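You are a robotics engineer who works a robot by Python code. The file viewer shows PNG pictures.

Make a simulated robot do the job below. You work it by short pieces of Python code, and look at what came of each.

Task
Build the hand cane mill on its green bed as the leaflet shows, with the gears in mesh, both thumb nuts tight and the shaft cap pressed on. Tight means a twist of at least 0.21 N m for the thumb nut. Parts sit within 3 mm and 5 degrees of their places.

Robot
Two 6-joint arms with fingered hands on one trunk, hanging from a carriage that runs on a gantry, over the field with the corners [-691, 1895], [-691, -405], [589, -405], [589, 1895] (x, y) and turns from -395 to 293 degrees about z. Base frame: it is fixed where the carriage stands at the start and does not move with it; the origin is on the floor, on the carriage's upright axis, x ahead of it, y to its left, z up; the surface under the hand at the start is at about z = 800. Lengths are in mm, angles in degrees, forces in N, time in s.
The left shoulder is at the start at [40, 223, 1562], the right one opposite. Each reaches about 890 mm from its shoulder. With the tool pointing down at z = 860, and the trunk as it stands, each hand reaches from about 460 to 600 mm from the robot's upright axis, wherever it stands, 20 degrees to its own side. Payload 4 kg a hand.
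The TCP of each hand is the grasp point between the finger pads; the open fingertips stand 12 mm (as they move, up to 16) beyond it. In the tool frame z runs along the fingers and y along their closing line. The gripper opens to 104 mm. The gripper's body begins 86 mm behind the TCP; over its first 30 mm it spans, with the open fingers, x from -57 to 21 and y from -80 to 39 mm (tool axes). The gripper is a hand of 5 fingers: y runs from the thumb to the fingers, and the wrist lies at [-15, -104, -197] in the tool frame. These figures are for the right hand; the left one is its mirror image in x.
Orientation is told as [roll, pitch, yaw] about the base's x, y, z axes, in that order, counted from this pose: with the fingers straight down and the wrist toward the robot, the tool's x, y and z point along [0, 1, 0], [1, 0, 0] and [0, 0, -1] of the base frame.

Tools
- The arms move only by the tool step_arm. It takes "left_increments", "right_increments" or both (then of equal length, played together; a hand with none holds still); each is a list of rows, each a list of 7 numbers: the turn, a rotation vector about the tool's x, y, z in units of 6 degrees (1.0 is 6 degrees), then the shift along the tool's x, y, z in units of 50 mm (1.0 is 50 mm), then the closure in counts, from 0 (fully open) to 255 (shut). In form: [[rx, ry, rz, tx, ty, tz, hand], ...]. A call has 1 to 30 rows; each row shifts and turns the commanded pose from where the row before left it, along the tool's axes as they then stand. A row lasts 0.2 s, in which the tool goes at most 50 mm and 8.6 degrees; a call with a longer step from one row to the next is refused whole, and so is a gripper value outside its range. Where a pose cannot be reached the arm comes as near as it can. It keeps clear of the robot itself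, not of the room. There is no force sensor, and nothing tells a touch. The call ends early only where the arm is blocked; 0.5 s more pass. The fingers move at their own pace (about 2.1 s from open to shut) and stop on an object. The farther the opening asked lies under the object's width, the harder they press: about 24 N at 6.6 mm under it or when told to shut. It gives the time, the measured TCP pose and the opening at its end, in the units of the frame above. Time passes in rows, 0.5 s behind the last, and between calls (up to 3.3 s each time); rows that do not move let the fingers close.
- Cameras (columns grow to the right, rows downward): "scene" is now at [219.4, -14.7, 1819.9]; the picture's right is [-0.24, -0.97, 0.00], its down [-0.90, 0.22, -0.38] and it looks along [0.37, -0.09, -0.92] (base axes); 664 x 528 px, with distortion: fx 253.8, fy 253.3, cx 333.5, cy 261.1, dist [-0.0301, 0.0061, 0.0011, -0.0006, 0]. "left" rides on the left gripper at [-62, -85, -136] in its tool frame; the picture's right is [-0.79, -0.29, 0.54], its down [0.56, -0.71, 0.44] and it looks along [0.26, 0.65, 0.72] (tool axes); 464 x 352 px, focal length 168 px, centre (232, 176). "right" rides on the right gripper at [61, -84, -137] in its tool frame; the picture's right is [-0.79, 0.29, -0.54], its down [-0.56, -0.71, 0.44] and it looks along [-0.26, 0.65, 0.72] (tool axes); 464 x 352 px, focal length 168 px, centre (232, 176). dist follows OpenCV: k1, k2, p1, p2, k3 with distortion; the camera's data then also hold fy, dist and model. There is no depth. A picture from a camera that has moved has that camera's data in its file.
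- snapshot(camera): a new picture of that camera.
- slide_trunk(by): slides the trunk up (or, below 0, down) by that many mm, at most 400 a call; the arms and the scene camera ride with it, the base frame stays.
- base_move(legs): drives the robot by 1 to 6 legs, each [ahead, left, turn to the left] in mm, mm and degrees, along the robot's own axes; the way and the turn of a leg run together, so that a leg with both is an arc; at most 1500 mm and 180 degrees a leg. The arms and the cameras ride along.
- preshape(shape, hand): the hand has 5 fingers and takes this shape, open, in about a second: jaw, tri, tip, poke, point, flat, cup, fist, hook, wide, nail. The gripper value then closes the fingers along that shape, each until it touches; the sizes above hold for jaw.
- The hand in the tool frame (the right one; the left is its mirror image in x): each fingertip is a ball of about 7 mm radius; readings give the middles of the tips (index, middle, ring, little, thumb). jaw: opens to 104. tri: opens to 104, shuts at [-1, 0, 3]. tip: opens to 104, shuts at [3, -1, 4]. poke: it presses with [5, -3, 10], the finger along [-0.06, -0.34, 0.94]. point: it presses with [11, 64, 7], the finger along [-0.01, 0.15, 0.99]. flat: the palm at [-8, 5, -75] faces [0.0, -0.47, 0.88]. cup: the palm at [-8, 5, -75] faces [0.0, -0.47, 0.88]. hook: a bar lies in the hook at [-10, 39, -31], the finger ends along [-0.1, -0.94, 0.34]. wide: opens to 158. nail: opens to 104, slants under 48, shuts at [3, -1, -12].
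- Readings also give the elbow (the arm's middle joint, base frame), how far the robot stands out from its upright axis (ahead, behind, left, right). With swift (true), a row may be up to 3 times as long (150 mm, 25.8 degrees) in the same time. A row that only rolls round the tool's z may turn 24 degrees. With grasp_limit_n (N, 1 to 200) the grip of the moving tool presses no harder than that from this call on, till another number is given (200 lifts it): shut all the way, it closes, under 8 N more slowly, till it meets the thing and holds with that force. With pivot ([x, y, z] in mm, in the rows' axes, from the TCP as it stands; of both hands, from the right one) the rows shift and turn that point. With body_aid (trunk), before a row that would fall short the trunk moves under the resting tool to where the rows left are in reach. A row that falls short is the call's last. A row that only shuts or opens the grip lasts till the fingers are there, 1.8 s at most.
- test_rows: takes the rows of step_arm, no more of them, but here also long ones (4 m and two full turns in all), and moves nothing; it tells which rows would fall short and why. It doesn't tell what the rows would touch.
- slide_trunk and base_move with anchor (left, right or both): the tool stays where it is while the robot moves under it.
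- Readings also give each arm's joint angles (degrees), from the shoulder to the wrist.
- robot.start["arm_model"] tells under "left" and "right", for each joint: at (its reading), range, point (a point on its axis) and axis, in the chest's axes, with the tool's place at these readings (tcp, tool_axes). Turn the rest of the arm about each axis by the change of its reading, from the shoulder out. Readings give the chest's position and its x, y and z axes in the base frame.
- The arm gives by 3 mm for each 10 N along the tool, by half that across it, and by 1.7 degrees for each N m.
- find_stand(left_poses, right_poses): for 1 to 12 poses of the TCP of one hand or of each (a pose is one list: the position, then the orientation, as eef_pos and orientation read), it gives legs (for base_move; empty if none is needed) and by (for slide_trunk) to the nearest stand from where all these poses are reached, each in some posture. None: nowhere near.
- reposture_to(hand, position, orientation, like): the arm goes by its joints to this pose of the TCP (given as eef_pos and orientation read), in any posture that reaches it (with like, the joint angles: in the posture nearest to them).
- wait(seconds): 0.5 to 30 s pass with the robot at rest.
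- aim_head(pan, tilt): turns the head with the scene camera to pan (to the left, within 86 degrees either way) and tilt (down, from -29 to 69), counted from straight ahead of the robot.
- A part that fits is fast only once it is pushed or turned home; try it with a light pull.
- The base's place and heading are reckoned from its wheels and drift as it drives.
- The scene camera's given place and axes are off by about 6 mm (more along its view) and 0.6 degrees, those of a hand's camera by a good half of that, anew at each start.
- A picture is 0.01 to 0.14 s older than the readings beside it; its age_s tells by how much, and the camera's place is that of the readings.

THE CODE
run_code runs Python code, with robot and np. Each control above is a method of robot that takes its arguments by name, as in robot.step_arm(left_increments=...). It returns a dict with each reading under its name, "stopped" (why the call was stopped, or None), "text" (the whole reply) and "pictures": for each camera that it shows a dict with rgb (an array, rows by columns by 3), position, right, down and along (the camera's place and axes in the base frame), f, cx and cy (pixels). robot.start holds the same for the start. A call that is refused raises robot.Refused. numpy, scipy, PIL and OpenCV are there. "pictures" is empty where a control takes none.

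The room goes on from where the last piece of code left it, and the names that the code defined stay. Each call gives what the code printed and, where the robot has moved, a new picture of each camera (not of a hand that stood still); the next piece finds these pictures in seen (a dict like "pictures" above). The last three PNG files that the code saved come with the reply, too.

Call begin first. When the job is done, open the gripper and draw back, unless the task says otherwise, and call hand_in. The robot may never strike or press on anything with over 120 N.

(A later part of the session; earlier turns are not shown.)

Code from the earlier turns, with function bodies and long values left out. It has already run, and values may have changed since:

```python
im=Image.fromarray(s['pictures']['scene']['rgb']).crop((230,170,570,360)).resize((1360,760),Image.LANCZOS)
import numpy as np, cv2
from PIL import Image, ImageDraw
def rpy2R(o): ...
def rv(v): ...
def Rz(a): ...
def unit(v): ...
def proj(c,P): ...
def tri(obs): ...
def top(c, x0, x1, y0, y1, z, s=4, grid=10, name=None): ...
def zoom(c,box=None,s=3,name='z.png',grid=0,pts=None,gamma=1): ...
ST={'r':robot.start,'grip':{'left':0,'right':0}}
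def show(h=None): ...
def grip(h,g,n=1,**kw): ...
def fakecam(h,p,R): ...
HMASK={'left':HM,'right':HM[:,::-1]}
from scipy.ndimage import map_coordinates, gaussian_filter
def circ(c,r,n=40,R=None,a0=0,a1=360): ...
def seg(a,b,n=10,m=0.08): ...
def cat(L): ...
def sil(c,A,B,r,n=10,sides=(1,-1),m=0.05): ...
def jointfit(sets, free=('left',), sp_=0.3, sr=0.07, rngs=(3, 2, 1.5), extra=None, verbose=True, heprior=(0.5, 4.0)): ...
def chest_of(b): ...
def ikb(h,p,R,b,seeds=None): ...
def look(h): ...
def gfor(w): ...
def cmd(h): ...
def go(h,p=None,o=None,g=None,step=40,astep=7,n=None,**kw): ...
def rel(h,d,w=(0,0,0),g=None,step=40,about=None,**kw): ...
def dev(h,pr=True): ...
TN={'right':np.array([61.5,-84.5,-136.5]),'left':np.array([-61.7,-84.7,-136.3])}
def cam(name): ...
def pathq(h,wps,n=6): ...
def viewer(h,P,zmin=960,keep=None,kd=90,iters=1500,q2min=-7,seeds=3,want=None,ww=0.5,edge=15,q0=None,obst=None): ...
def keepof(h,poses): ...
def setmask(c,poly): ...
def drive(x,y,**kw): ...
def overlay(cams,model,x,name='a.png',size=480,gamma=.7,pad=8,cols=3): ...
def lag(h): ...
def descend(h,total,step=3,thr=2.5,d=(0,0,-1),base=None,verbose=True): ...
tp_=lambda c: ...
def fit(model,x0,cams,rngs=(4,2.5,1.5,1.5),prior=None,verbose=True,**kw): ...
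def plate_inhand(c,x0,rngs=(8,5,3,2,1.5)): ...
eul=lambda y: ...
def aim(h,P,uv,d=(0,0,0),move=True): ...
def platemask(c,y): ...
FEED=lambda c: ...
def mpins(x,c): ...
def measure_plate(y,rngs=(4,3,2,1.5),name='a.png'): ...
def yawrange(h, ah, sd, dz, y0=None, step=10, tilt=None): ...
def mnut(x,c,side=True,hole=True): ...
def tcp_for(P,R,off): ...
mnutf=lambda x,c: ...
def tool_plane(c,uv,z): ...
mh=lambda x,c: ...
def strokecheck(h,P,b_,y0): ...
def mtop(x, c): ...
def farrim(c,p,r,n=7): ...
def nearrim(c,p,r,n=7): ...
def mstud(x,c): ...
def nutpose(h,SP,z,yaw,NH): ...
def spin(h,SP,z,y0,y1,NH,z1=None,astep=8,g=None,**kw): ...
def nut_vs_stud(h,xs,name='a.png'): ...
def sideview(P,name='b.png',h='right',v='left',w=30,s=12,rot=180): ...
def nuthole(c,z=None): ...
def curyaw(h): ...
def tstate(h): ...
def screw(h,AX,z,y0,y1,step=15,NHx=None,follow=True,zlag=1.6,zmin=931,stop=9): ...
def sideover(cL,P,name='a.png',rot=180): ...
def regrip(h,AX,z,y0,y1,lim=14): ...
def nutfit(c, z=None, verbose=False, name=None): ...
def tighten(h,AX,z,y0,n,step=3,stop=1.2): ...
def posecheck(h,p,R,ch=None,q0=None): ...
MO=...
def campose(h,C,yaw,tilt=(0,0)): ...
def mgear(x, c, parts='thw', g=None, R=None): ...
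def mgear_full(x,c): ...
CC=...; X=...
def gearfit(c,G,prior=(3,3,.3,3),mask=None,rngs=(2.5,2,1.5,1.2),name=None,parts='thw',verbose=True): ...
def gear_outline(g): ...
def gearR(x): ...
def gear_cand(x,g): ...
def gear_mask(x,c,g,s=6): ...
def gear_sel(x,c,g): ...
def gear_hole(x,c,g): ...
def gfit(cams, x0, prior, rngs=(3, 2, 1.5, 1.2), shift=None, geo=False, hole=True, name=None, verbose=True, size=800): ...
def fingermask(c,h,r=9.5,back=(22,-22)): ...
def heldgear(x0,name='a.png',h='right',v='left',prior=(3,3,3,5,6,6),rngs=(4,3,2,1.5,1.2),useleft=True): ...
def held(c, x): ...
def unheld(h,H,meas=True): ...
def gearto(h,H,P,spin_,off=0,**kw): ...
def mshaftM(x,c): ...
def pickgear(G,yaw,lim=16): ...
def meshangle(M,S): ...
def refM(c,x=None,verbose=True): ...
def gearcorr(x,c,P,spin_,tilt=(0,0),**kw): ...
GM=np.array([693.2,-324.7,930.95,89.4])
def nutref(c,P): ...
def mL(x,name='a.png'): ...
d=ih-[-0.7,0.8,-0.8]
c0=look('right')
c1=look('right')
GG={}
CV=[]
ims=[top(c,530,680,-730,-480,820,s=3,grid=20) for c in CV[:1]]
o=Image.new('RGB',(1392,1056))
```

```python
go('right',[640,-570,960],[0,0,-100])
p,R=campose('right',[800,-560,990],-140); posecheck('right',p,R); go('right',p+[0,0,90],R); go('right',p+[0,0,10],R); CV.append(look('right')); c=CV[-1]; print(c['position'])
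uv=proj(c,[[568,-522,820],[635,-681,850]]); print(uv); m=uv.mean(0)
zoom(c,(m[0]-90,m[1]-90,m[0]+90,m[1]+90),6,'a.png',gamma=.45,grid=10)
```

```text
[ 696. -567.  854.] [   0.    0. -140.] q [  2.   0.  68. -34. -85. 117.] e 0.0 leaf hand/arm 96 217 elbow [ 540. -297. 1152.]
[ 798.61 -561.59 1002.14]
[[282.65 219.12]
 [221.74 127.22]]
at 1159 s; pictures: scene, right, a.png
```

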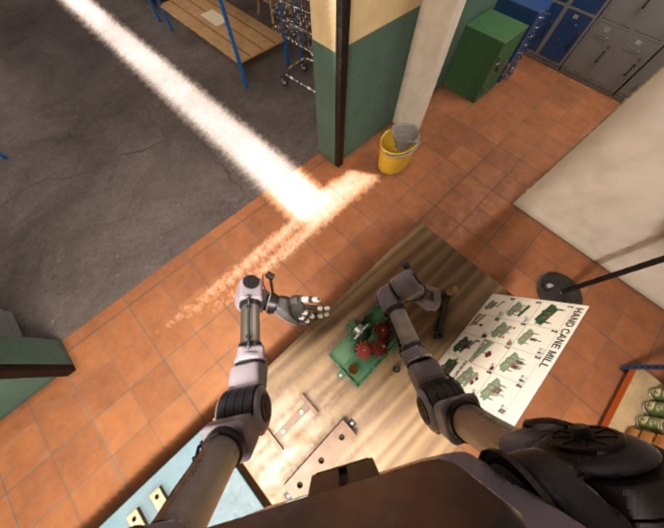

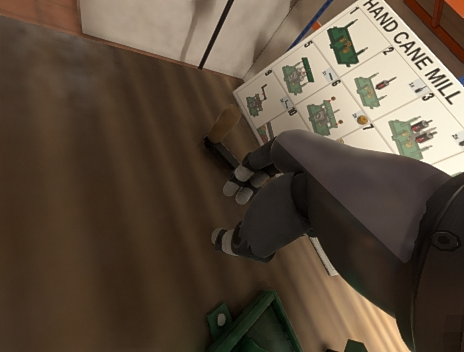

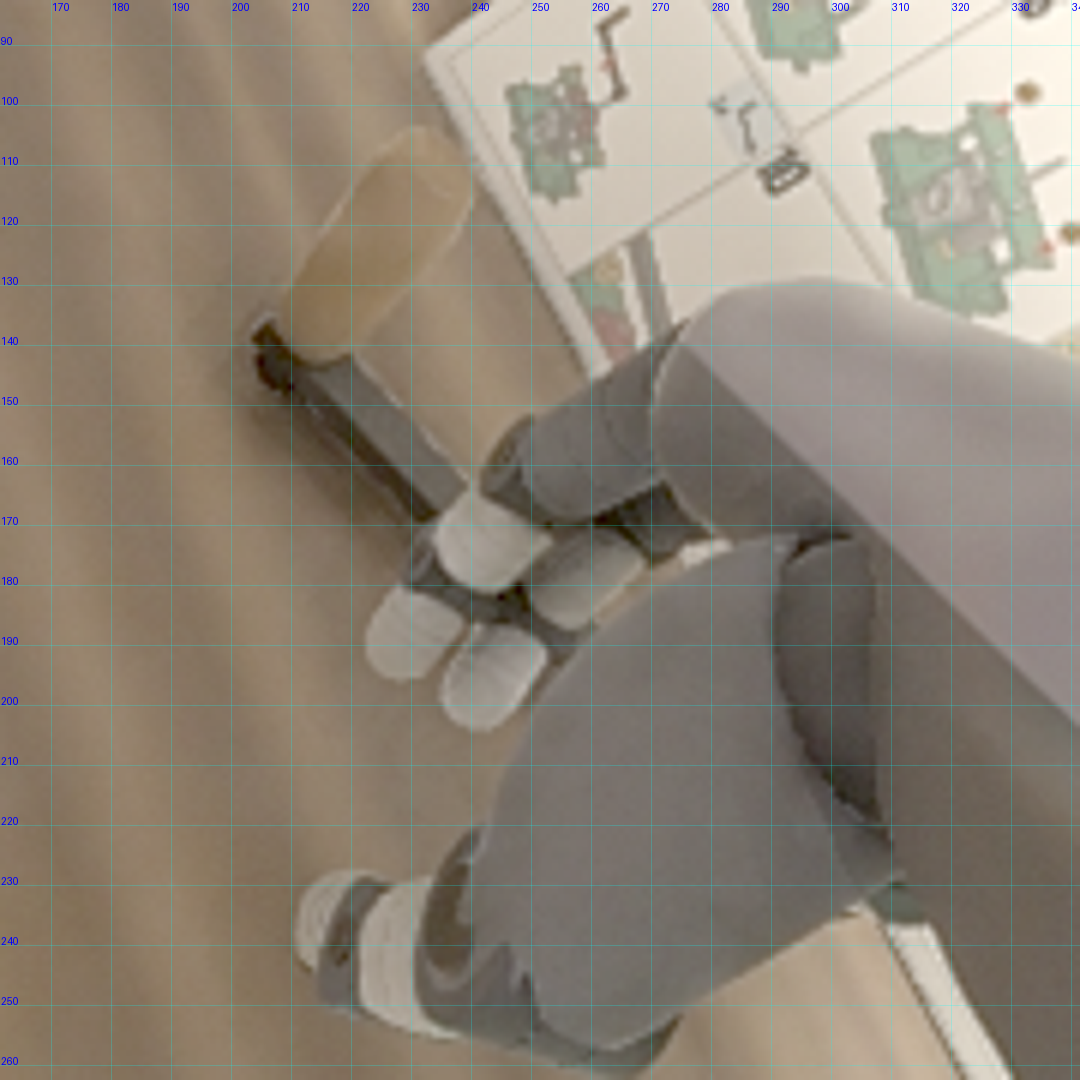

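```python
go('right',[696,-567,930],[0,0,-140])
R=rv([0,28,0])@rpy2R([0,0,-170]); C=np.array([800,-545,1000.]); p=C-R@TN['right']; q=posecheck('right',p,R); c=fakecam('right',p,R); print(proj(c,[[568,-522,820],[635,-681,850]]))
vw=viewer('right',[[560,-515,801],[575,-522,835],[635,-681,801],[635,-681,890],[600,-600,815]],zmin=870,want=[-.9,-.35,-.45],ww=.6,obst=[([645,-460,800],[800,-190,950]),([680,-335,800],[705,-312,992]),([615,-700,800],[655,-660,892])],keep=keepof('left',[cmd('left')]),iters=1000)
```

```text
[ 653. -499.  924.] [  -5.  -28. -169.] q [   8.   -6.   58.  -46. -115.  138.] e 29.1 leaf hand/arm 128 266 elbow [ 590. -281. 1160.]
[[184.52 212.71]
 [ 65.16 135.29]]
0.96 [  -5.    8.   67.  -52. -103.   76.] [ 519.81 -586.51  927.68] [ -49.13  -17.19 -110.61] cam [ 686.91 -549.87  944.43]
0.95 [ 23.  11.  23. -43. -98.  51.] [ 553.81 -634.62  920.95] [ -74.26    9.78 -109.53] cam [ 722.58 -602.77  913.97]
0.75 [  -2.    6.   65.  -51. -106.  100.] [ 551.28 -585.8   922.83] [ -28.27  -27.52 -129.96] cam [ 717.27 -572.37  965.41]
at 1159 s; pictures: scene, right
```

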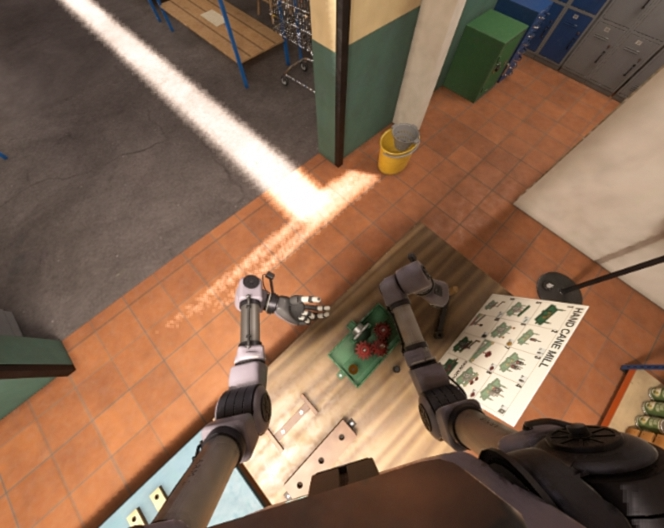

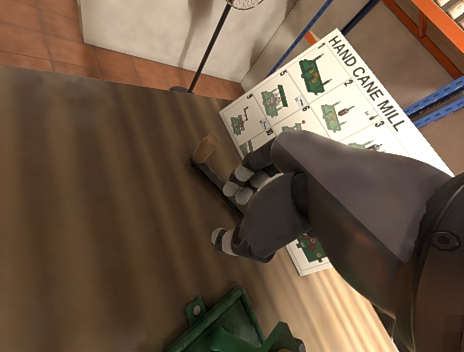

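```python
R=vw[2][3]; p=np.array([600,-590,930.]); posecheck('right',p,R); pathq('right',[(p,R)],3)
go('right',p,R); CV.append(look('right')); c=CV[-1]; print(c['position'])
uv=proj(c,[[568,-522,820],[635,-681,850]]); m=uv.mean(0); zoom(c,(m[0]-110,m[1]-110,m[0]+110,m[1]+110),5,'a.png',gamma=.45,grid=0)
```

```text
[ 600. -590.  930.] [ -28.  -28. -130.] q [   5.    3.   59.  -53. -107.  100.] e 0.0 leaf hand/arm 94 218 elbow [ 550. -323. 1156.]
[   1    1   78  -41 -102  105] 0.0 | [   3    2   69  -47 -105  102] 0.0 | [   5    3   59  -53 -107  100] 0.0 | 
[ 766.63 -576.9   974.62]
at 1161 s; pictures: scene, right, a.png
```

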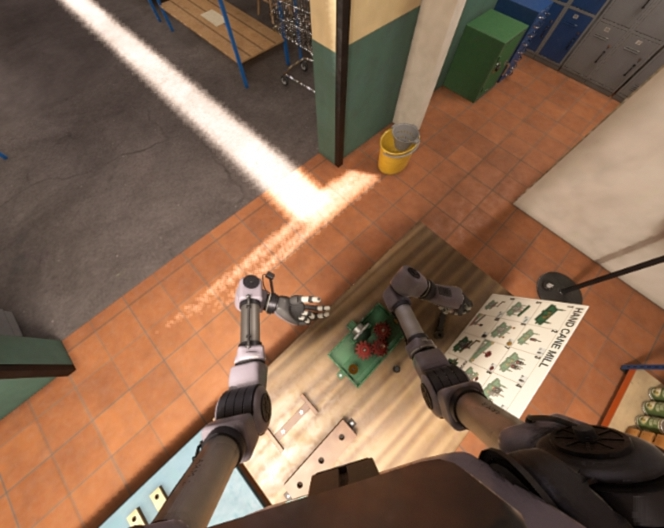

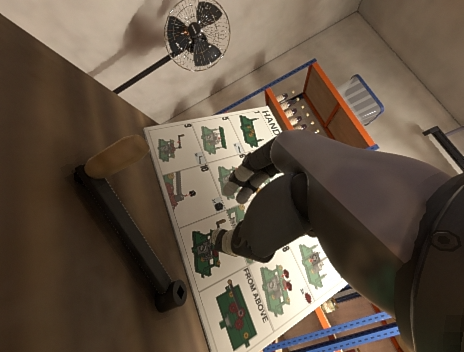

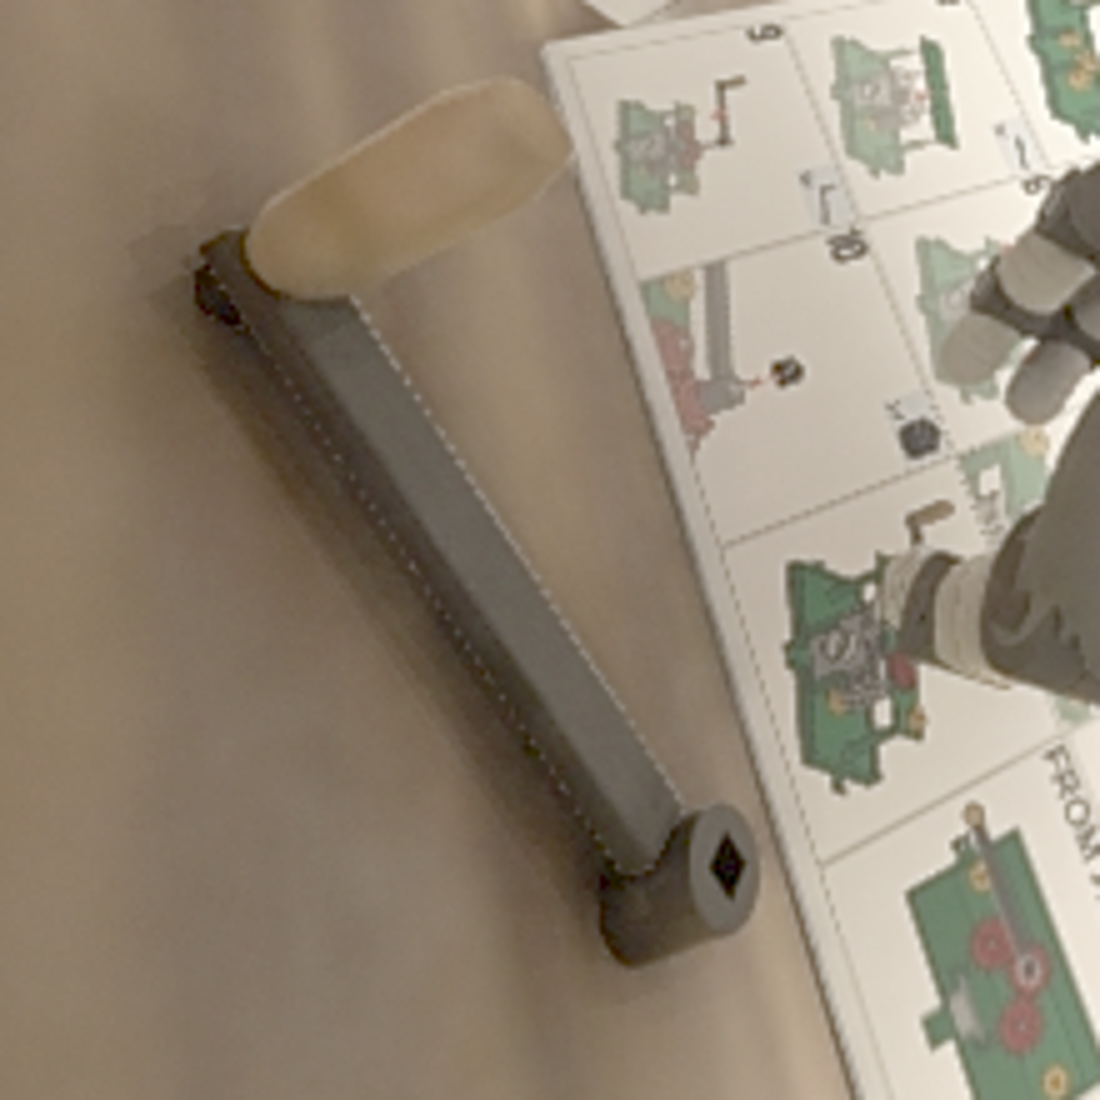

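```python
open('lib18.py','w').write('''
CK=dict(rh=13.5,H=33.,w=5.6,aw=9.,at=10.,ab=23.,L=172.,rk=13.,k0=5.,k1=40.)
CKN=['rh','H','w','aw','at','ab','L','rk']
def mcrank(x,c,parts='hwask',g=None):
    # x: hub top centre, yaw of the arm, tilt rx, ry
    g=g or CK; p=np.array(x[:3]); R=gearR(x); W=lambda v:p+R@np.array(v,float); v=R.T@(c['position']-p); M=[]
    if 'h' in parts: M+=[circ(p,g['rh'],24,R,50,310)]
    if 'w' in parts:
        K=[W(np.array(k)*g['w']) for k in[[1,1,0],[-1,1,0],[-1,-1,0],[1,-1,0]]]; M+=[seg(K[i],K[(i+1)%4],4,.2) for i in range(4)]
    if 's' in parts:
        M+=[sil(c,W([0,0,-g['H']]),W([0,0,-g['ab']]),g['rh'],4),sil(c,W([0,0,-g['at']]),p,g['rh'],3)]
        a=np.degrees(np.arctan2(v[1],v[0])); M+=[circ(W([0,0,-g['H']]),g['rh'],9,R,a-70,a+70)]
    if 'a' in parts:
        for s in(1,-1):
            z=-g['ab'] if s*v[1]>g['aw']+8 else -g['at']
            M+=[seg(W([22,s*g['aw'],z]),W([g['L']-22,s*g['aw'],z]),22,.02)]
    if 'k' in parts: M+=[sil(c,W([g['L'],0,g['k0']]),W([g['L'],0,g['k1']]),g['rk'],8)]
    return cat(M)
def mcrank_full(x,c): return mcrank(x[:4],c,g=dict(CK,**dict(zip(CKN,x[4:]))))
''')
exec(open('lib18.py').read())
for c in CV: setmask(c,MO+[[(220,190),(240,150),(275,125),(300,200),(245,208)]])
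x0=np.r_[568.5,-523,834,-67.3,[CK[k] for k in CKN]]
_,X,CC=jointfit([dict(cams=CV,items=[(mcrank_full,x0,[4,4,4,3,1,4,.5,2,4,4,4,2],dict(thr=2))])],free=(),sp_=0.7,rngs=(3,2.5,2,1.5,1.2))
xk=X[0][0]; print(xk[:4],dict(zip(CKN,np.round(xk[4:],2)))); overlay(CC[0],mcrank_full,xk,'a.png',size=640,gamma=.45,cols=3)
```

```text
<string>:13: RuntimeWarning: invalid value encountered in sqrt
<string>:31: RuntimeWarning: invalid value encountered in cast
Traceback (most recent call last):
  File "code206", line 24, in <module>
    _,X,CC=jointfit([dict(cams=CV,items=[(mcrank_full,x0,[4,4,4,3,1,4,.5,2,4,4,4,2],dict(thr=2))])],free=(),sp_=0.7,rngs=(3,2.5,2,1.5,1.2))
           ~~~~~~~~^^^^^^^^^^^^^^^^^^^^^^^^^^^^^^^^^^^^^^^^^^^^^^^^^^^^^^^^^^^^^^^^^^^^^^^^^^^^^^^^^^^^^^^^^^^^^^^^^^^^^^^^^^^^^^^^^^^^^^^^
IndexError: index -9223372036854775808 is out of bounds for axis 0 with size 352
at 1161 s; pictures: none, as the robot has not moved
```

```python
def sil(c,A,B,r,n=10,sides=(1,-1),m=0.05):
    A=np.array(A,float);B=np.array(B,float); a=unit(B-A); v=c['position']-A; v=v-a*(v@a); d=np.linalg.norm(v); v/=d; w=np.cross(a,v); d=max(d,r*1.01)
    return cat([seg(A+o,B+o,n,m) for o in [r*(v*r/d+s*w*np.sqrt(1-(r/d)**2)) for s in sides]])
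def mcrank_full(x,c): return mcrank(x[:4],c,'hwask' if np.linalg.norm((c['position']-x0[:3])[:2])>60 else 'hwak',g=dict(CK,**dict(zip(CKN,x[4:]))))
_,X,CC=jointfit([dict(cams=CV,items=[(mcrank_full,x0,[4,4,4,3,1,4,.5,2,4,4,4,2],dict(thr=2))])],free=(),sp_=0.7,rngs=(3,2.5,2,1.5,1.2))
xk=X[0][0]; print(xk[:4],dict(zip(CKN,np.round(xk[4:],2)))); overlay(CC[0],mcrank_full,xk,'a.png',size=640,gamma=.45,cols=3)
```

```text
med 0.3225123459425401
[[-0.03  0.02  0.02  0.05  0.4  -0.06]
 [ 0.05 -0.01 -0.06  0.44 -0.03  0.56]
 [-0.04 -0.05  0.02 -1.12  0.78 -0.53]
 [ 0.   -0.01 -0.   -0.18 -0.05 -0.06]
 [ 0.    0.03  0.03  0.73 -0.59  0.25]]
[ 568.07 -522.67  833.34  -67.84] {'rh': np.float64(13.79), 'H': np.float64(31.45), 'w': np.float64(5.47), 'aw': np.float64(9.91), 'at': np.float64(13.82), 'ab': np.float64(21.54), 'L': np.float64(173.46), 'rk': np.float64(12.79)}
at 1161 s; pictures: a.png
```

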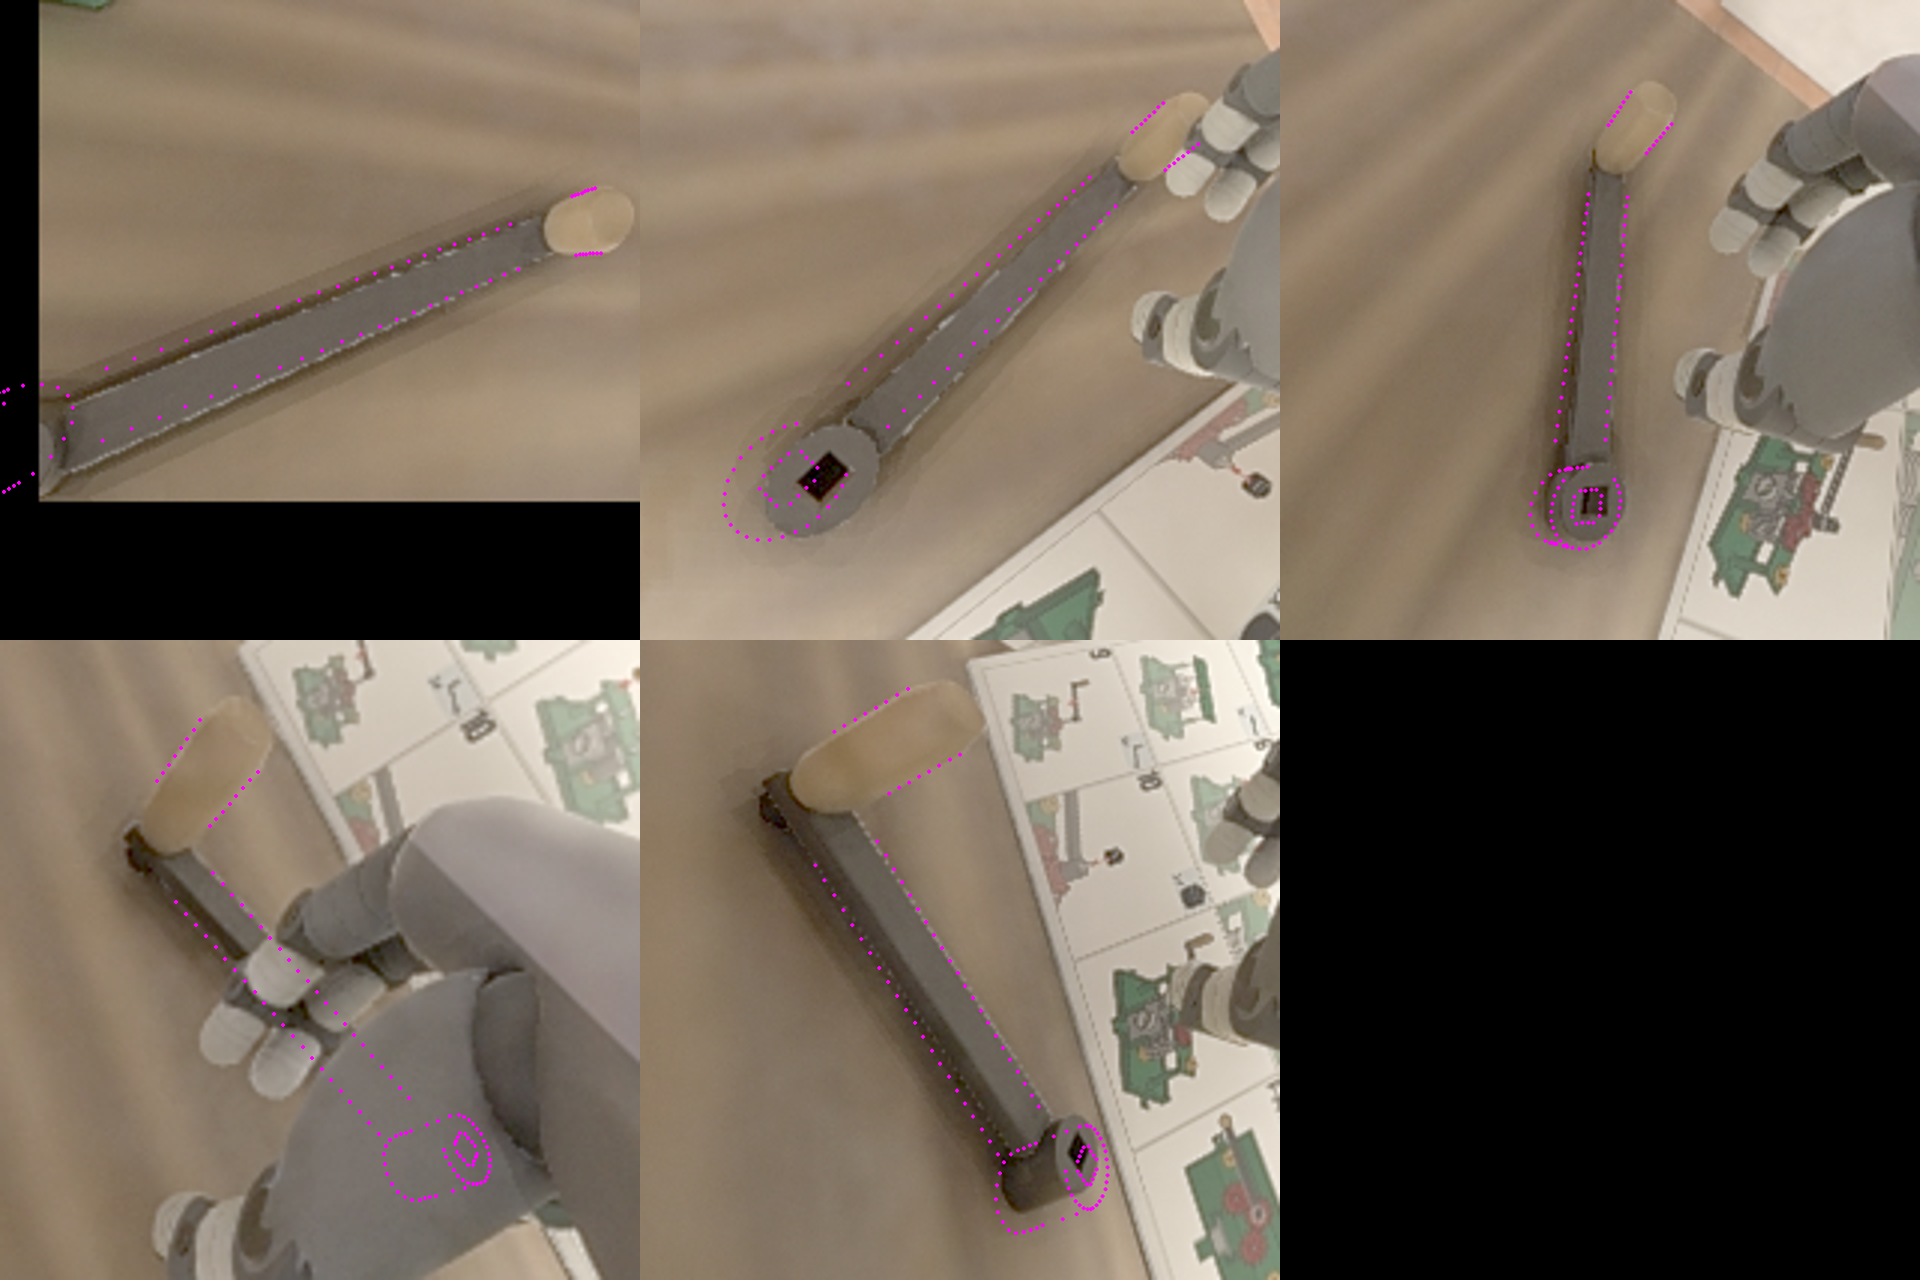

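```python
def darkblob(c,P,w=12):
    u,v=np.round(proj(c,P)).astype(int); a=cv2.GaussianBlur(c['rgb'].astype(np.float32).sum(2),(0,0),1.2)[v-w:v+w+1,u-w:u+w+1]
    j,i=np.unravel_index(a.argmin(),a.shape); m=(a<a.min()+.35*(np.median(a)-a.min())).astype(np.uint8); n,L=cv2.connectedComponents(m); yy,xx=np.nonzero(L==L[j,i]); return np.array([xx.mean()+u-w,yy.mean()+v-w])
obs=[(CV[i],darkblob(CV[i],[565,-527,829],7)) for i in(1,2,4)]; print([o[1] for o in obs]); P,e=tri(obs); print(P,e)
x0=np.r_[P,-66.5,13,28,5.6,8.5,8,20,170,12.8]
_,X,CC=jointfit([dict(cams=CV,items=[(mcrank_full,x0,[4,4,4,3,1,4,.5,2,4,4,4,2],dict(thr=2))])],free=(),sp_=0.7,rngs=(2.5,2,1.5,1.2))
xk=X[0][0]; print(xk[:4],dict(zip(CKN,np.round(xk[4:],2)))); overlay([CC[0][i] for i in(1,2,4)],mcrank_full,xk,'a.png',size=640,gamma=.45,cols=3)
```

```text
[array([107.57, 289.24]), array([184.14, 278.4 ]), array([180.03, 291.76])]
[ 563.6  -527.65  826.97] [np.float64(1.9), np.float64(0.5), np.float64(0.9)]
med 0.19086266184955283
[[-0.03 -0.02  0.01 -0.2   0.28 -0.36]
 [-0.01 -0.03  0.02 -0.84 -0.07 -0.63]
 [ 0.02 -0.01 -0.01 -0.17 -0.45  0.17]
 [-0.01 -0.03 -0.01 -0.73  0.19 -0.08]
 [ 0.04  0.02  0.02  0.25 -0.71  0.9 ]]
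[ 563.27 -527.91  827.44  -65.62] {'rh': np.float64(13.58), 'H': np.float64(26.49), 'w': np.float64(5.38), 'aw': np.float64(9.55), 'at': np.float64(10.58), 'ab': np.float64(15.73), 'L': np.float64(170.56), 'rk': np.float64(12.69)}
at 1161 s; pictures: a.png
```

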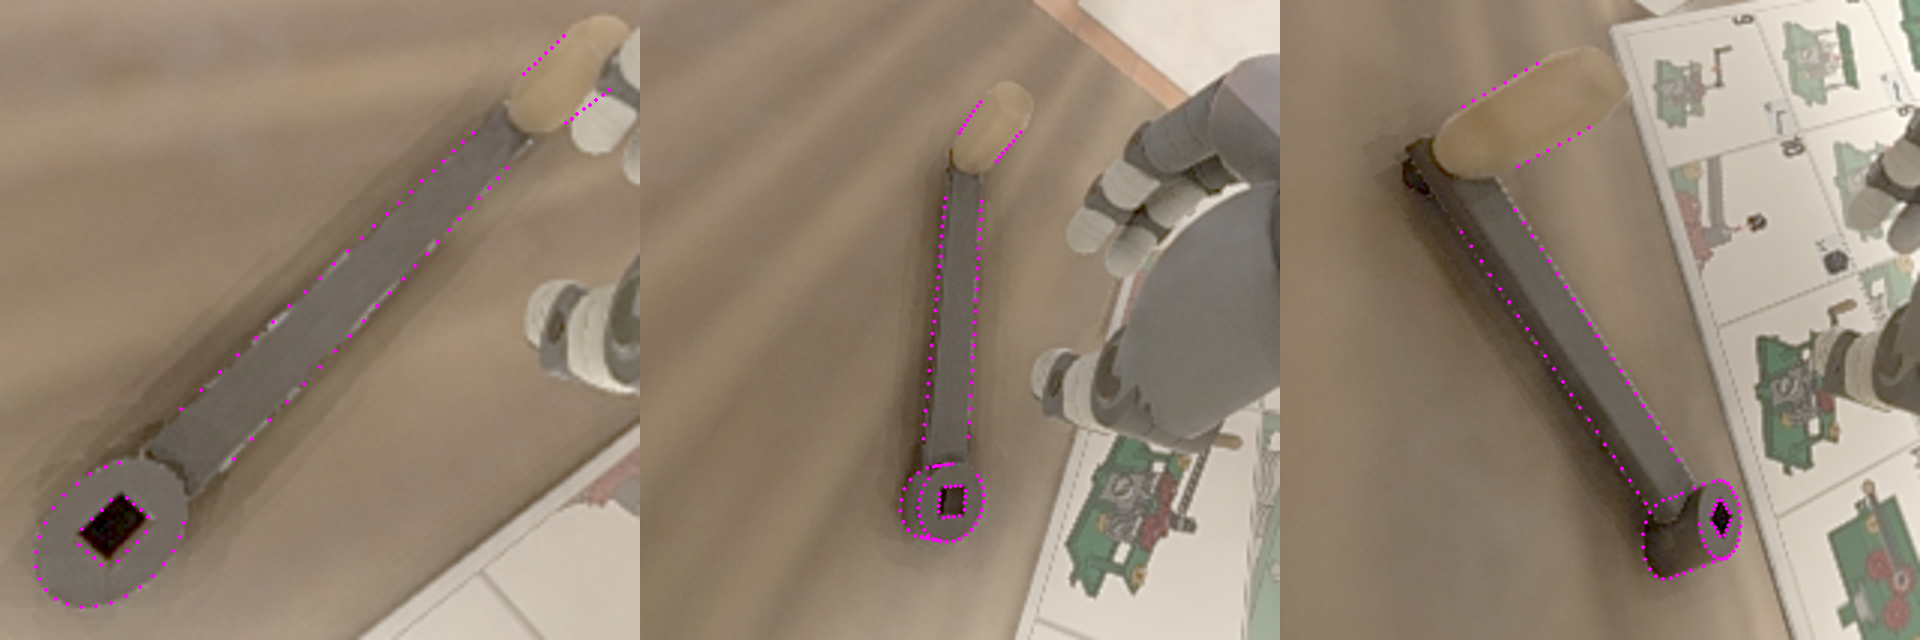

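```python
import matplotlib; 
K0=xk[:4].copy(); Rk=Rz(K0[3])
def armprof(c,K,z,s0=35,s1=130,ys=np.arange(-30,30.1,.25)):
    R=gearR(K); S=np.linspace(s0,s1,40); P=np.array(K[:3])+np.stack(np.broadcast_arrays(S[:,None],ys[None],z),-1)@R.T; uv=proj(c,P); g=c['rgb'].astype(np.float32).mean(2)
    return ys,map_coordinates(g,[uv[...,1],uv[...,0]],order=1).mean(0)
im=Image.new('RGB',(1200,800),'white'); d=ImageDraw.Draw(im)
for y_ in range(-30,31,2): d.line([(600+y_*20,0),(600+y_*20,800)],fill=(220,220,220)); d.text((600+y_*20,0),str(y_),fill='black')
for i,col in zip((0,1,2,4),('red','green','blue','black')):
    c=CC[0][i]; ys,pf=armprof(c,K0,-8.); d.line([(600+a*20,790-b_*8) for a,b_ in zip(ys,pf)],fill=col); v=Rk.T@(c['position']-K0[:3])-[0,0,-8]; print(col,'cam lateral/height',v[1],v[2],round(v[1]/v[2],3))
im.save('a.png')
```

```text
Traceback (most recent call last):
  File "code209", line 1, in <module>
    import matplotlib;
    ^^^^^^^^^^^^^^^^^
ModuleNotFoundError: No module named 'matplotlib'
at 1161 s; pictures: none, as the robot has not moved
```

```python
K0=xk[:4].copy(); Rk=Rz(K0[3])
def armprof(c,K,z,s0=35,s1=130,ys=np.arange(-30,30.1,.25)):
    R=gearR(K); S=np.linspace(s0,s1,40); P=np.array(K[:3])+np.stack(np.broadcast_arrays(S[:,None],ys[None],z),-1)@R.T; uv=proj(c,P); g=c['rgb'].astype(np.float32).mean(2)
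    return ys,map_coordinates(g,[uv[...,1],uv[...,0]],order=1).mean(0)
im=Image.new('RGB',(1200,800),'white'); d=ImageDraw.Draw(im)
for y_ in range(-30,31,2): d.line([(600+y_*20,0),(600+y_*20,800)],fill=(220,220,220)); d.text((600+y_*20,0),str(y_),fill='black')
for i,col in zip((0,1,2,4),('red','green','blue','black')):
    c=CC[0][i]; ys,pf=armprof(c,K0,-8.); d.line([(600+a*20,790-b_*10) for a,b_ in zip(ys,pf)],fill=col); v=Rk.T@(c['position']-K0[:3])-[0,0,-8]; print(col,'cam lateral/height',v[1],v[2],round(v[1]/v[2],3))
im.save('a.png')
```

```text
red cam lateral/height 15.655042945458927 283.3532348514038 0.055
green cam lateral/height 11.313990990279782 222.237664975549 0.051
blue cam lateral/height 81.80715846911117 242.78188611764264 0.337
black cam lateral/height 163.96875140268585 155.56375815257636 1.054
at 1161 s; pictures: a.png
```

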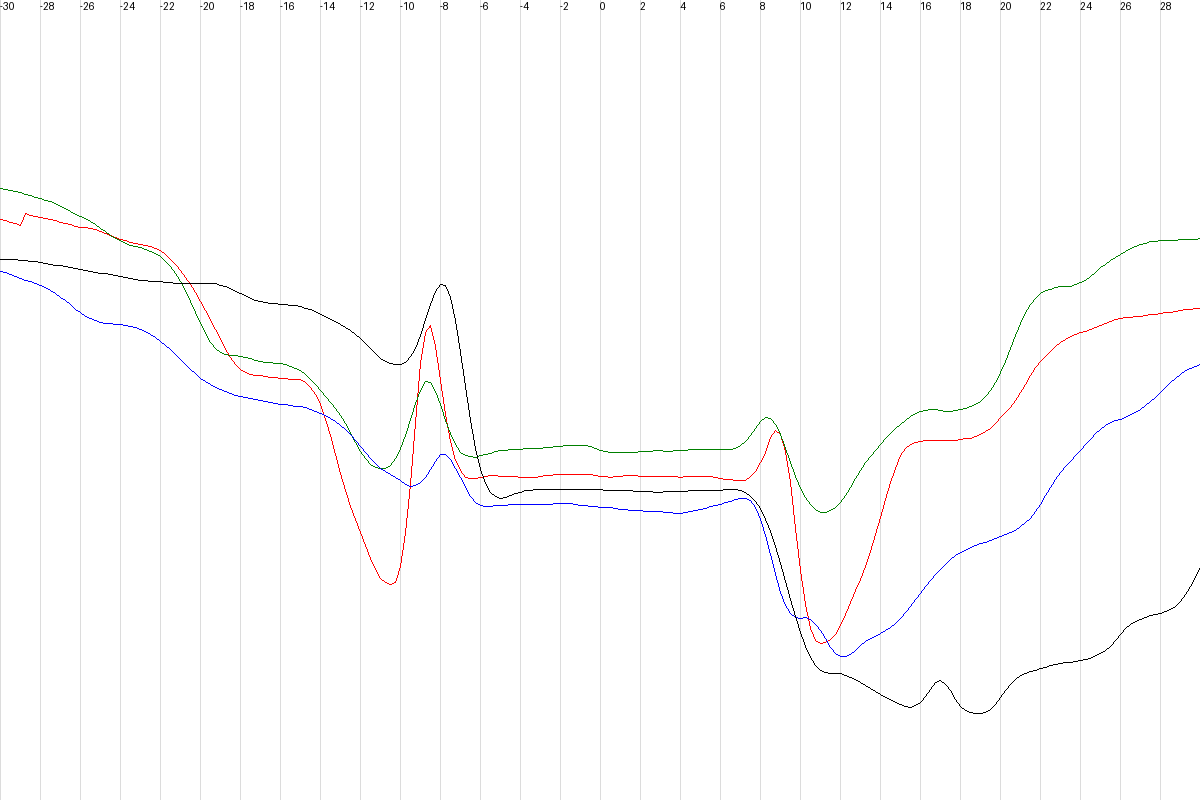

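```python
CK.update(rh=13.55,H=26.5,w=5.45,aw=9.0,at=8.7,ab=16.5,L=170.5,rk=12.7)
go('right',[680,-590,990],[0,0,-60]); 
GC=K0[:3]+Rk@[74,0,-8.7]; R=rpy2R([0,0,K0[3]+90]); print(GC)
for b_ in[(585,-60,-30,1495),(585,-150,-30,1495),(585,-120,-48,1495),(585,-120,-48,1540),(520,-150,-30,1510),(585,-80,-60,1500)]:
    print(b_); q=ikb('right',GC,R,b_)[0]
    for dz in(0,150): q=posecheck('right',GC+[0,0,dz],R,chest_of(b_),q)
```

```text
[ 593.81 -595.32  818.74]
(585, -60, -30, 1495)
[ 594. -595.  819.] [ 0.  0. 24.] q [-13.  37.  70.  85. -55. -92.] e 0.0 leaf hand/arm 10 97 elbow [ 378. -438. 1221.]
[ 594. -595.  969.] [ 0.  0. 24.] q [-39.  69. 104. 102. -34. -69.] e 0.0 leaf hand/arm 85 176 elbow [ 301. -526. 1382.]
(585, -150, -30, 1495)
[ 594. -595.  819.] [ 0.  0. 24.] q [-26.  32.  88.  75. -48. -81.] e 0.0 leaf hand/arm 10 80 elbow [ 331. -472. 1219.]
[ 594. -595.  969.] [ 0.  0. 24.] q [-50.  65. 120.  75. -26. -47.] e 0.0 leaf hand/arm 85 172 elbow [ 271. -585. 1378.]
(585, -120, -48, 1495)
[ 594. -595.  819.] [ 0.  0. 24.] q [  0.  18.  72.  58. -70. -91.] e 0.0 leaf hand/arm 10 85 elbow [ 388. -394. 1168.]
[ 594. -595.  969.] [ 0.  0. 24.] q [ -9.  30. 107.  63. -79. -65.] e 0.0 leaf hand/arm 85 120 elbow [ 306. -401. 1196.]
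(585, -120, -48, 1540)
[ 594. -595.  819.] [ 0.  0. 24.] q [   7.   16.   56.   59.  -65. -101.] e 0.0 leaf hand/arm 10 100 elbow [ 422. -413. 1215.]
[ 594. -595.  969.] [ 0.  0. 24.] q [ -8.  26.  99.  60. -78. -73.] e 0.0 leaf hand/arm 85 142 elbow [ 329. -390. 1228.]
(520, -150, -30, 1510)
[ 594. -595.  819.] [ 0.  0. 24.] q [-16.  24.  82.  66. -53. -79.] e 0.0 leaf hand/arm 10 70 elbow [ 325. -458. 1200.]
[ 594. -595.  969.] [ 0.  0. 24.] q [-31.  43. 115.  65. -51. -49.] e 0.0 leaf hand/arm 85 149 elbow [ 236. -517. 1280.]
(585, -80, -60, 1500)
[ 594. -595.  819.] [ 0.  0. 24.] q [  24.    8.   42.   47.  -72. -105.] e 0.0 leaf hand/arm 10 100 elbow [ 452. -396. 1202.]
[ 594. -595.  969.] [ 0.  0. 24.] q [ 12.  12.  88.  49. -95. -80.] e 0.0 leaf hand/arm 85 122 elbow [ 398. -350. 1178.]
at 1165 s; pictures: scene, right
```

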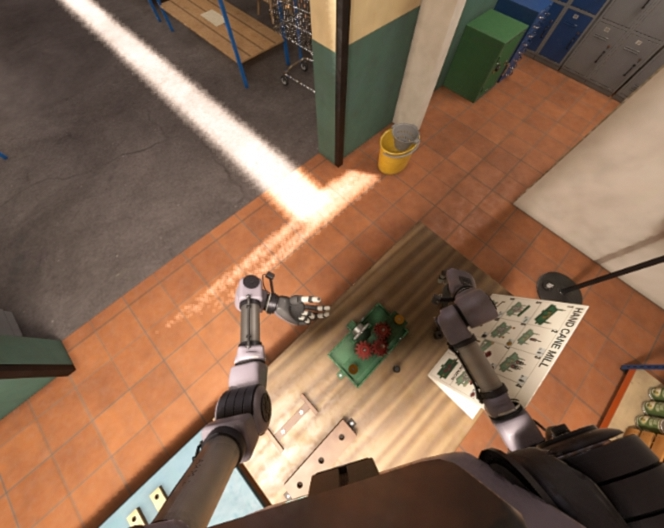

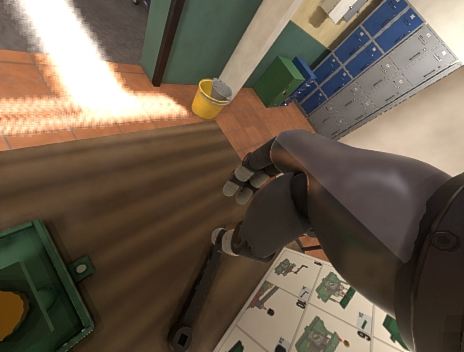

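```python
go('right',[660,-590,950],[0,0,0],g=gfor(36)); go('right',GC+[0,0,110],R,step=25); go('right',GC+[0,0,40],R,step=15); dev('right')
MK=[[(245,208),(250,198),(232,198),(220,192),(232,165),(275,125),(464,140),(464,352),(390,352),(320,240),(262,266),(205,255),(207,226),(226,226),(238,220)]]
def mck(x,c):
    g=CK; p=np.array(x[:3]); R=gearR(x); W=lambda v:p+R@np.array(v,float)
    return cat([mcrank(x,c,'hws')])
def crankfit(c,K,prior=(3,3,.4,2),name='a.png',rngs=(3,2,1.5,1.2)):
    cm=setmask(dict(c),MK); x=fit(lambda x,c:mcrank(x,c,'hwsak'),K,[cm],rngs=rngs,prior=prior,thr=2)
    if name: overlay([c],lambda x,c:(np.r_[mcrank(x,c)[0],tp_(c)[[0,1,4]]],None),x,name,size=900,gamma=.45)
    return x
c=look('right'); K=crankfit(c,K0); p,Rm=c['tcp']; print('grasp point in hand',Rm.T@(K[:3]+Rz(K[3])@[74,0,-8.7]-p))
sc=cam('scene'); zoom(sc,(380,240,600,460),4,'b.png',gamma=.7)
```

```text
cmd [ 593.81 -595.32  858.74] meas-cmd [0.89 2.42 0.76] fk-cmd [0.65 0.98 1.25] rot [-0.05 -0.13 -0.08] w 36.1
fit [ 562.8  -526.95  827.46  -65.41] sd [0.13 0.11 0.32 0.07] n [88] med 0.19
grasp point in hand [-0.87 -1.41 40.38]
at 1170 s; pictures: scene, right, a.png, b.png
```

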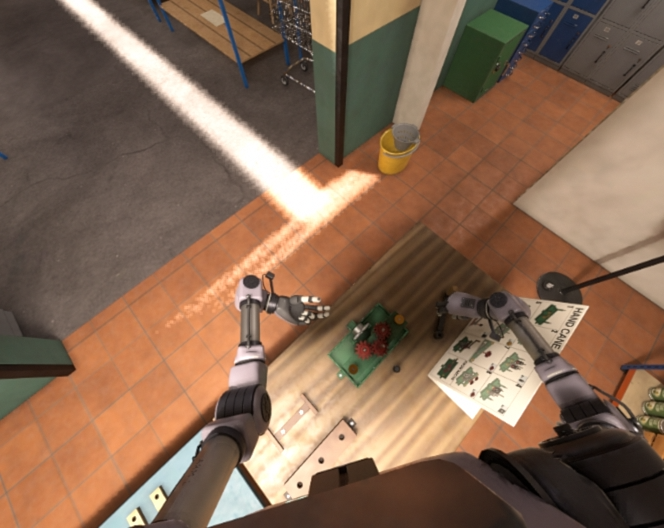

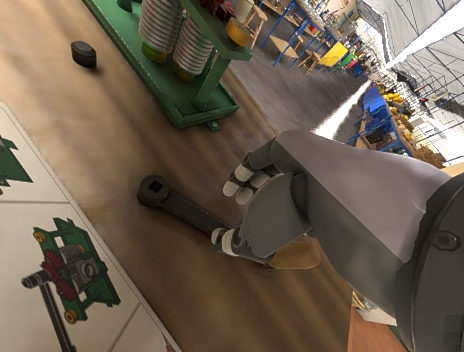

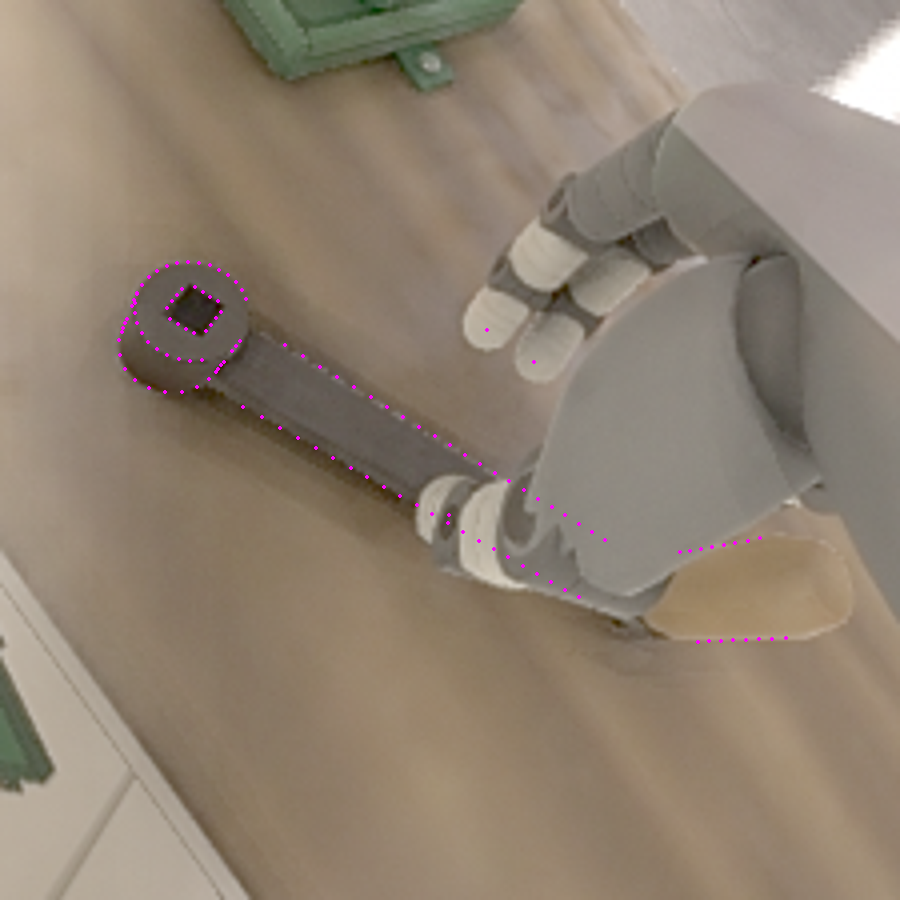

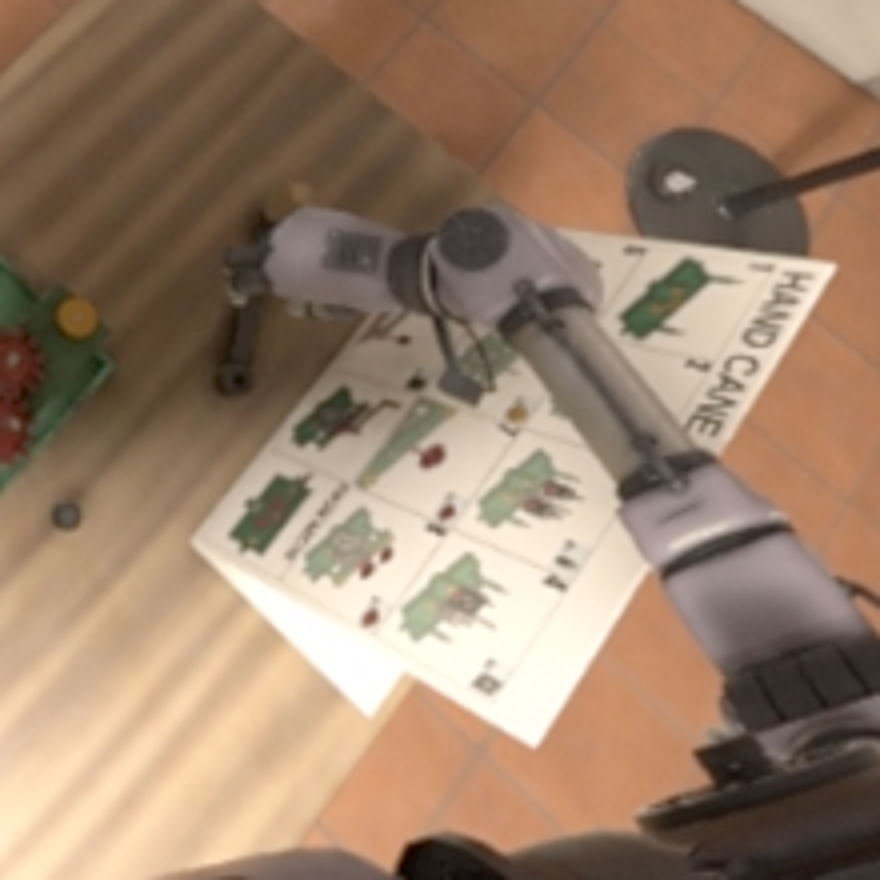

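```python
R=cmd('right')[1]; rel('right',R@[0,-1.4,0]); b=lag('right'); s,e=descend('right',35,7,2,base=b)
c=look('right'); K=crankfit(c,K,name=None); p,Rm=c['tcp']; ih=Rm.T@(K[:3]+Rz(K[3])@[74,0,-8.7]-p); print(ih)
rel('right',R@[0,ih[1],0]); s,e=descend('right',ih[2]+.7,2,2,base=b)
grip('right',gfor(24)); grip('right',255,grasp_limit_n=200); dev('right'); print(ST['r']['right_fingertips'])
MK2=[[(243,210),(250,198),(232,200),(220,196),(232,165),(275,125),(464,140),(464,352),(390,352),(320,240),(262,262),(212,240),(214,216),(226,213),(238,216)]]
def heldcrank(x,name='a.png',prior=(2,2,2,3,3,3),rngs=(3,2,1.5,1.2),parts='hwsak'):
    c=setmask(look('right'),MK2); x=fit(lambda x,c:mcrank(x,c,parts),x,[c],rngs=rngs,prior=prior,thr=2); p,R=c['tcp']; Rk=gearR(x); Q=R.T@Rk
    print('hub top in hand',R.T@(x[:3]-p),'arm rise',round(np.degrees(np.arcsin(Rk[2,0])),2),'roll',round(np.degrees(np.arcsin(Rk[2,1])),2))
    if name: overlay([c],lambda x,c:mcrank(x,c),x,name,size=900,gamma=.45)
    return x,c
x,c=heldcrank(np.r_[K,0,0],'b.png'); HK=held(c,x)
rel('right',[0,0,12],step=4); x,c=heldcrank(unheld('right',HK)); dev('right')
```

```text
descend (travel, held back) [(7, 0.0), (14, 0.1), (21, 0.0), (28, 0.1), (35, 0.4)] lateral [0.05 0.17 0.  ] cmd [ 592.54 -595.89  823.74]
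fit [ 562.08 -528.25  827.76  -65.34] sd [0.14 0.11 0.27 0.07] n [82] med 0.15
[-0.93 -0.27  5.96]
descend (travel, held back) [(2, 0.4), (4, -0.2), (6, 0.2), (np.float64(6.7), -0.4)] lateral [-0.8   0.42  0.  ] cmd [ 592.29 -596.01  817.08]
cmd [ 592.29 -596.01  817.08] meas-cmd [-1.09  1.41 -1.18] fk-cmd [-0.86  0.7   0.07] rot [-0.18 -0.08  0.02] w 13.9
[[6.6, 13.8, 2.6], [-9.9, 14.1, 3.2], [-26.2, -7.4, -59.6], [-41.8, -10.1, -66.7], [-0.9, -13.6, 1.0]]
fit [ 561.29 -528.48  827.08  -65.27   -0.45    0.24] sd [0.2  0.16 0.39 0.11 0.31 0.27] n [75] med 0.17
hub top in hand [ 72.78  -0.2  -10.75] arm rise 0.31 roll -0.4
fit [ 560.   -529.43  841.09  -64.75    2.64   -1.35] sd [0.29 0.25 0.57 0.16 0.46 0.35] n [46] med 0.25
hub top in hand [ 72.19  -2.86 -11.45] arm rise -1.81 roll 2.35
cmd [ 592.25 -596.01  829.1 ] meas-cmd [-0.95  2.11  0.5 ] fk-cmd [-0.4   1.24  0.63] rot [ 0.04 -0.09 -0.08] w 13.9
at 1181 s; pictures: scene, right, b.png, a.png
```

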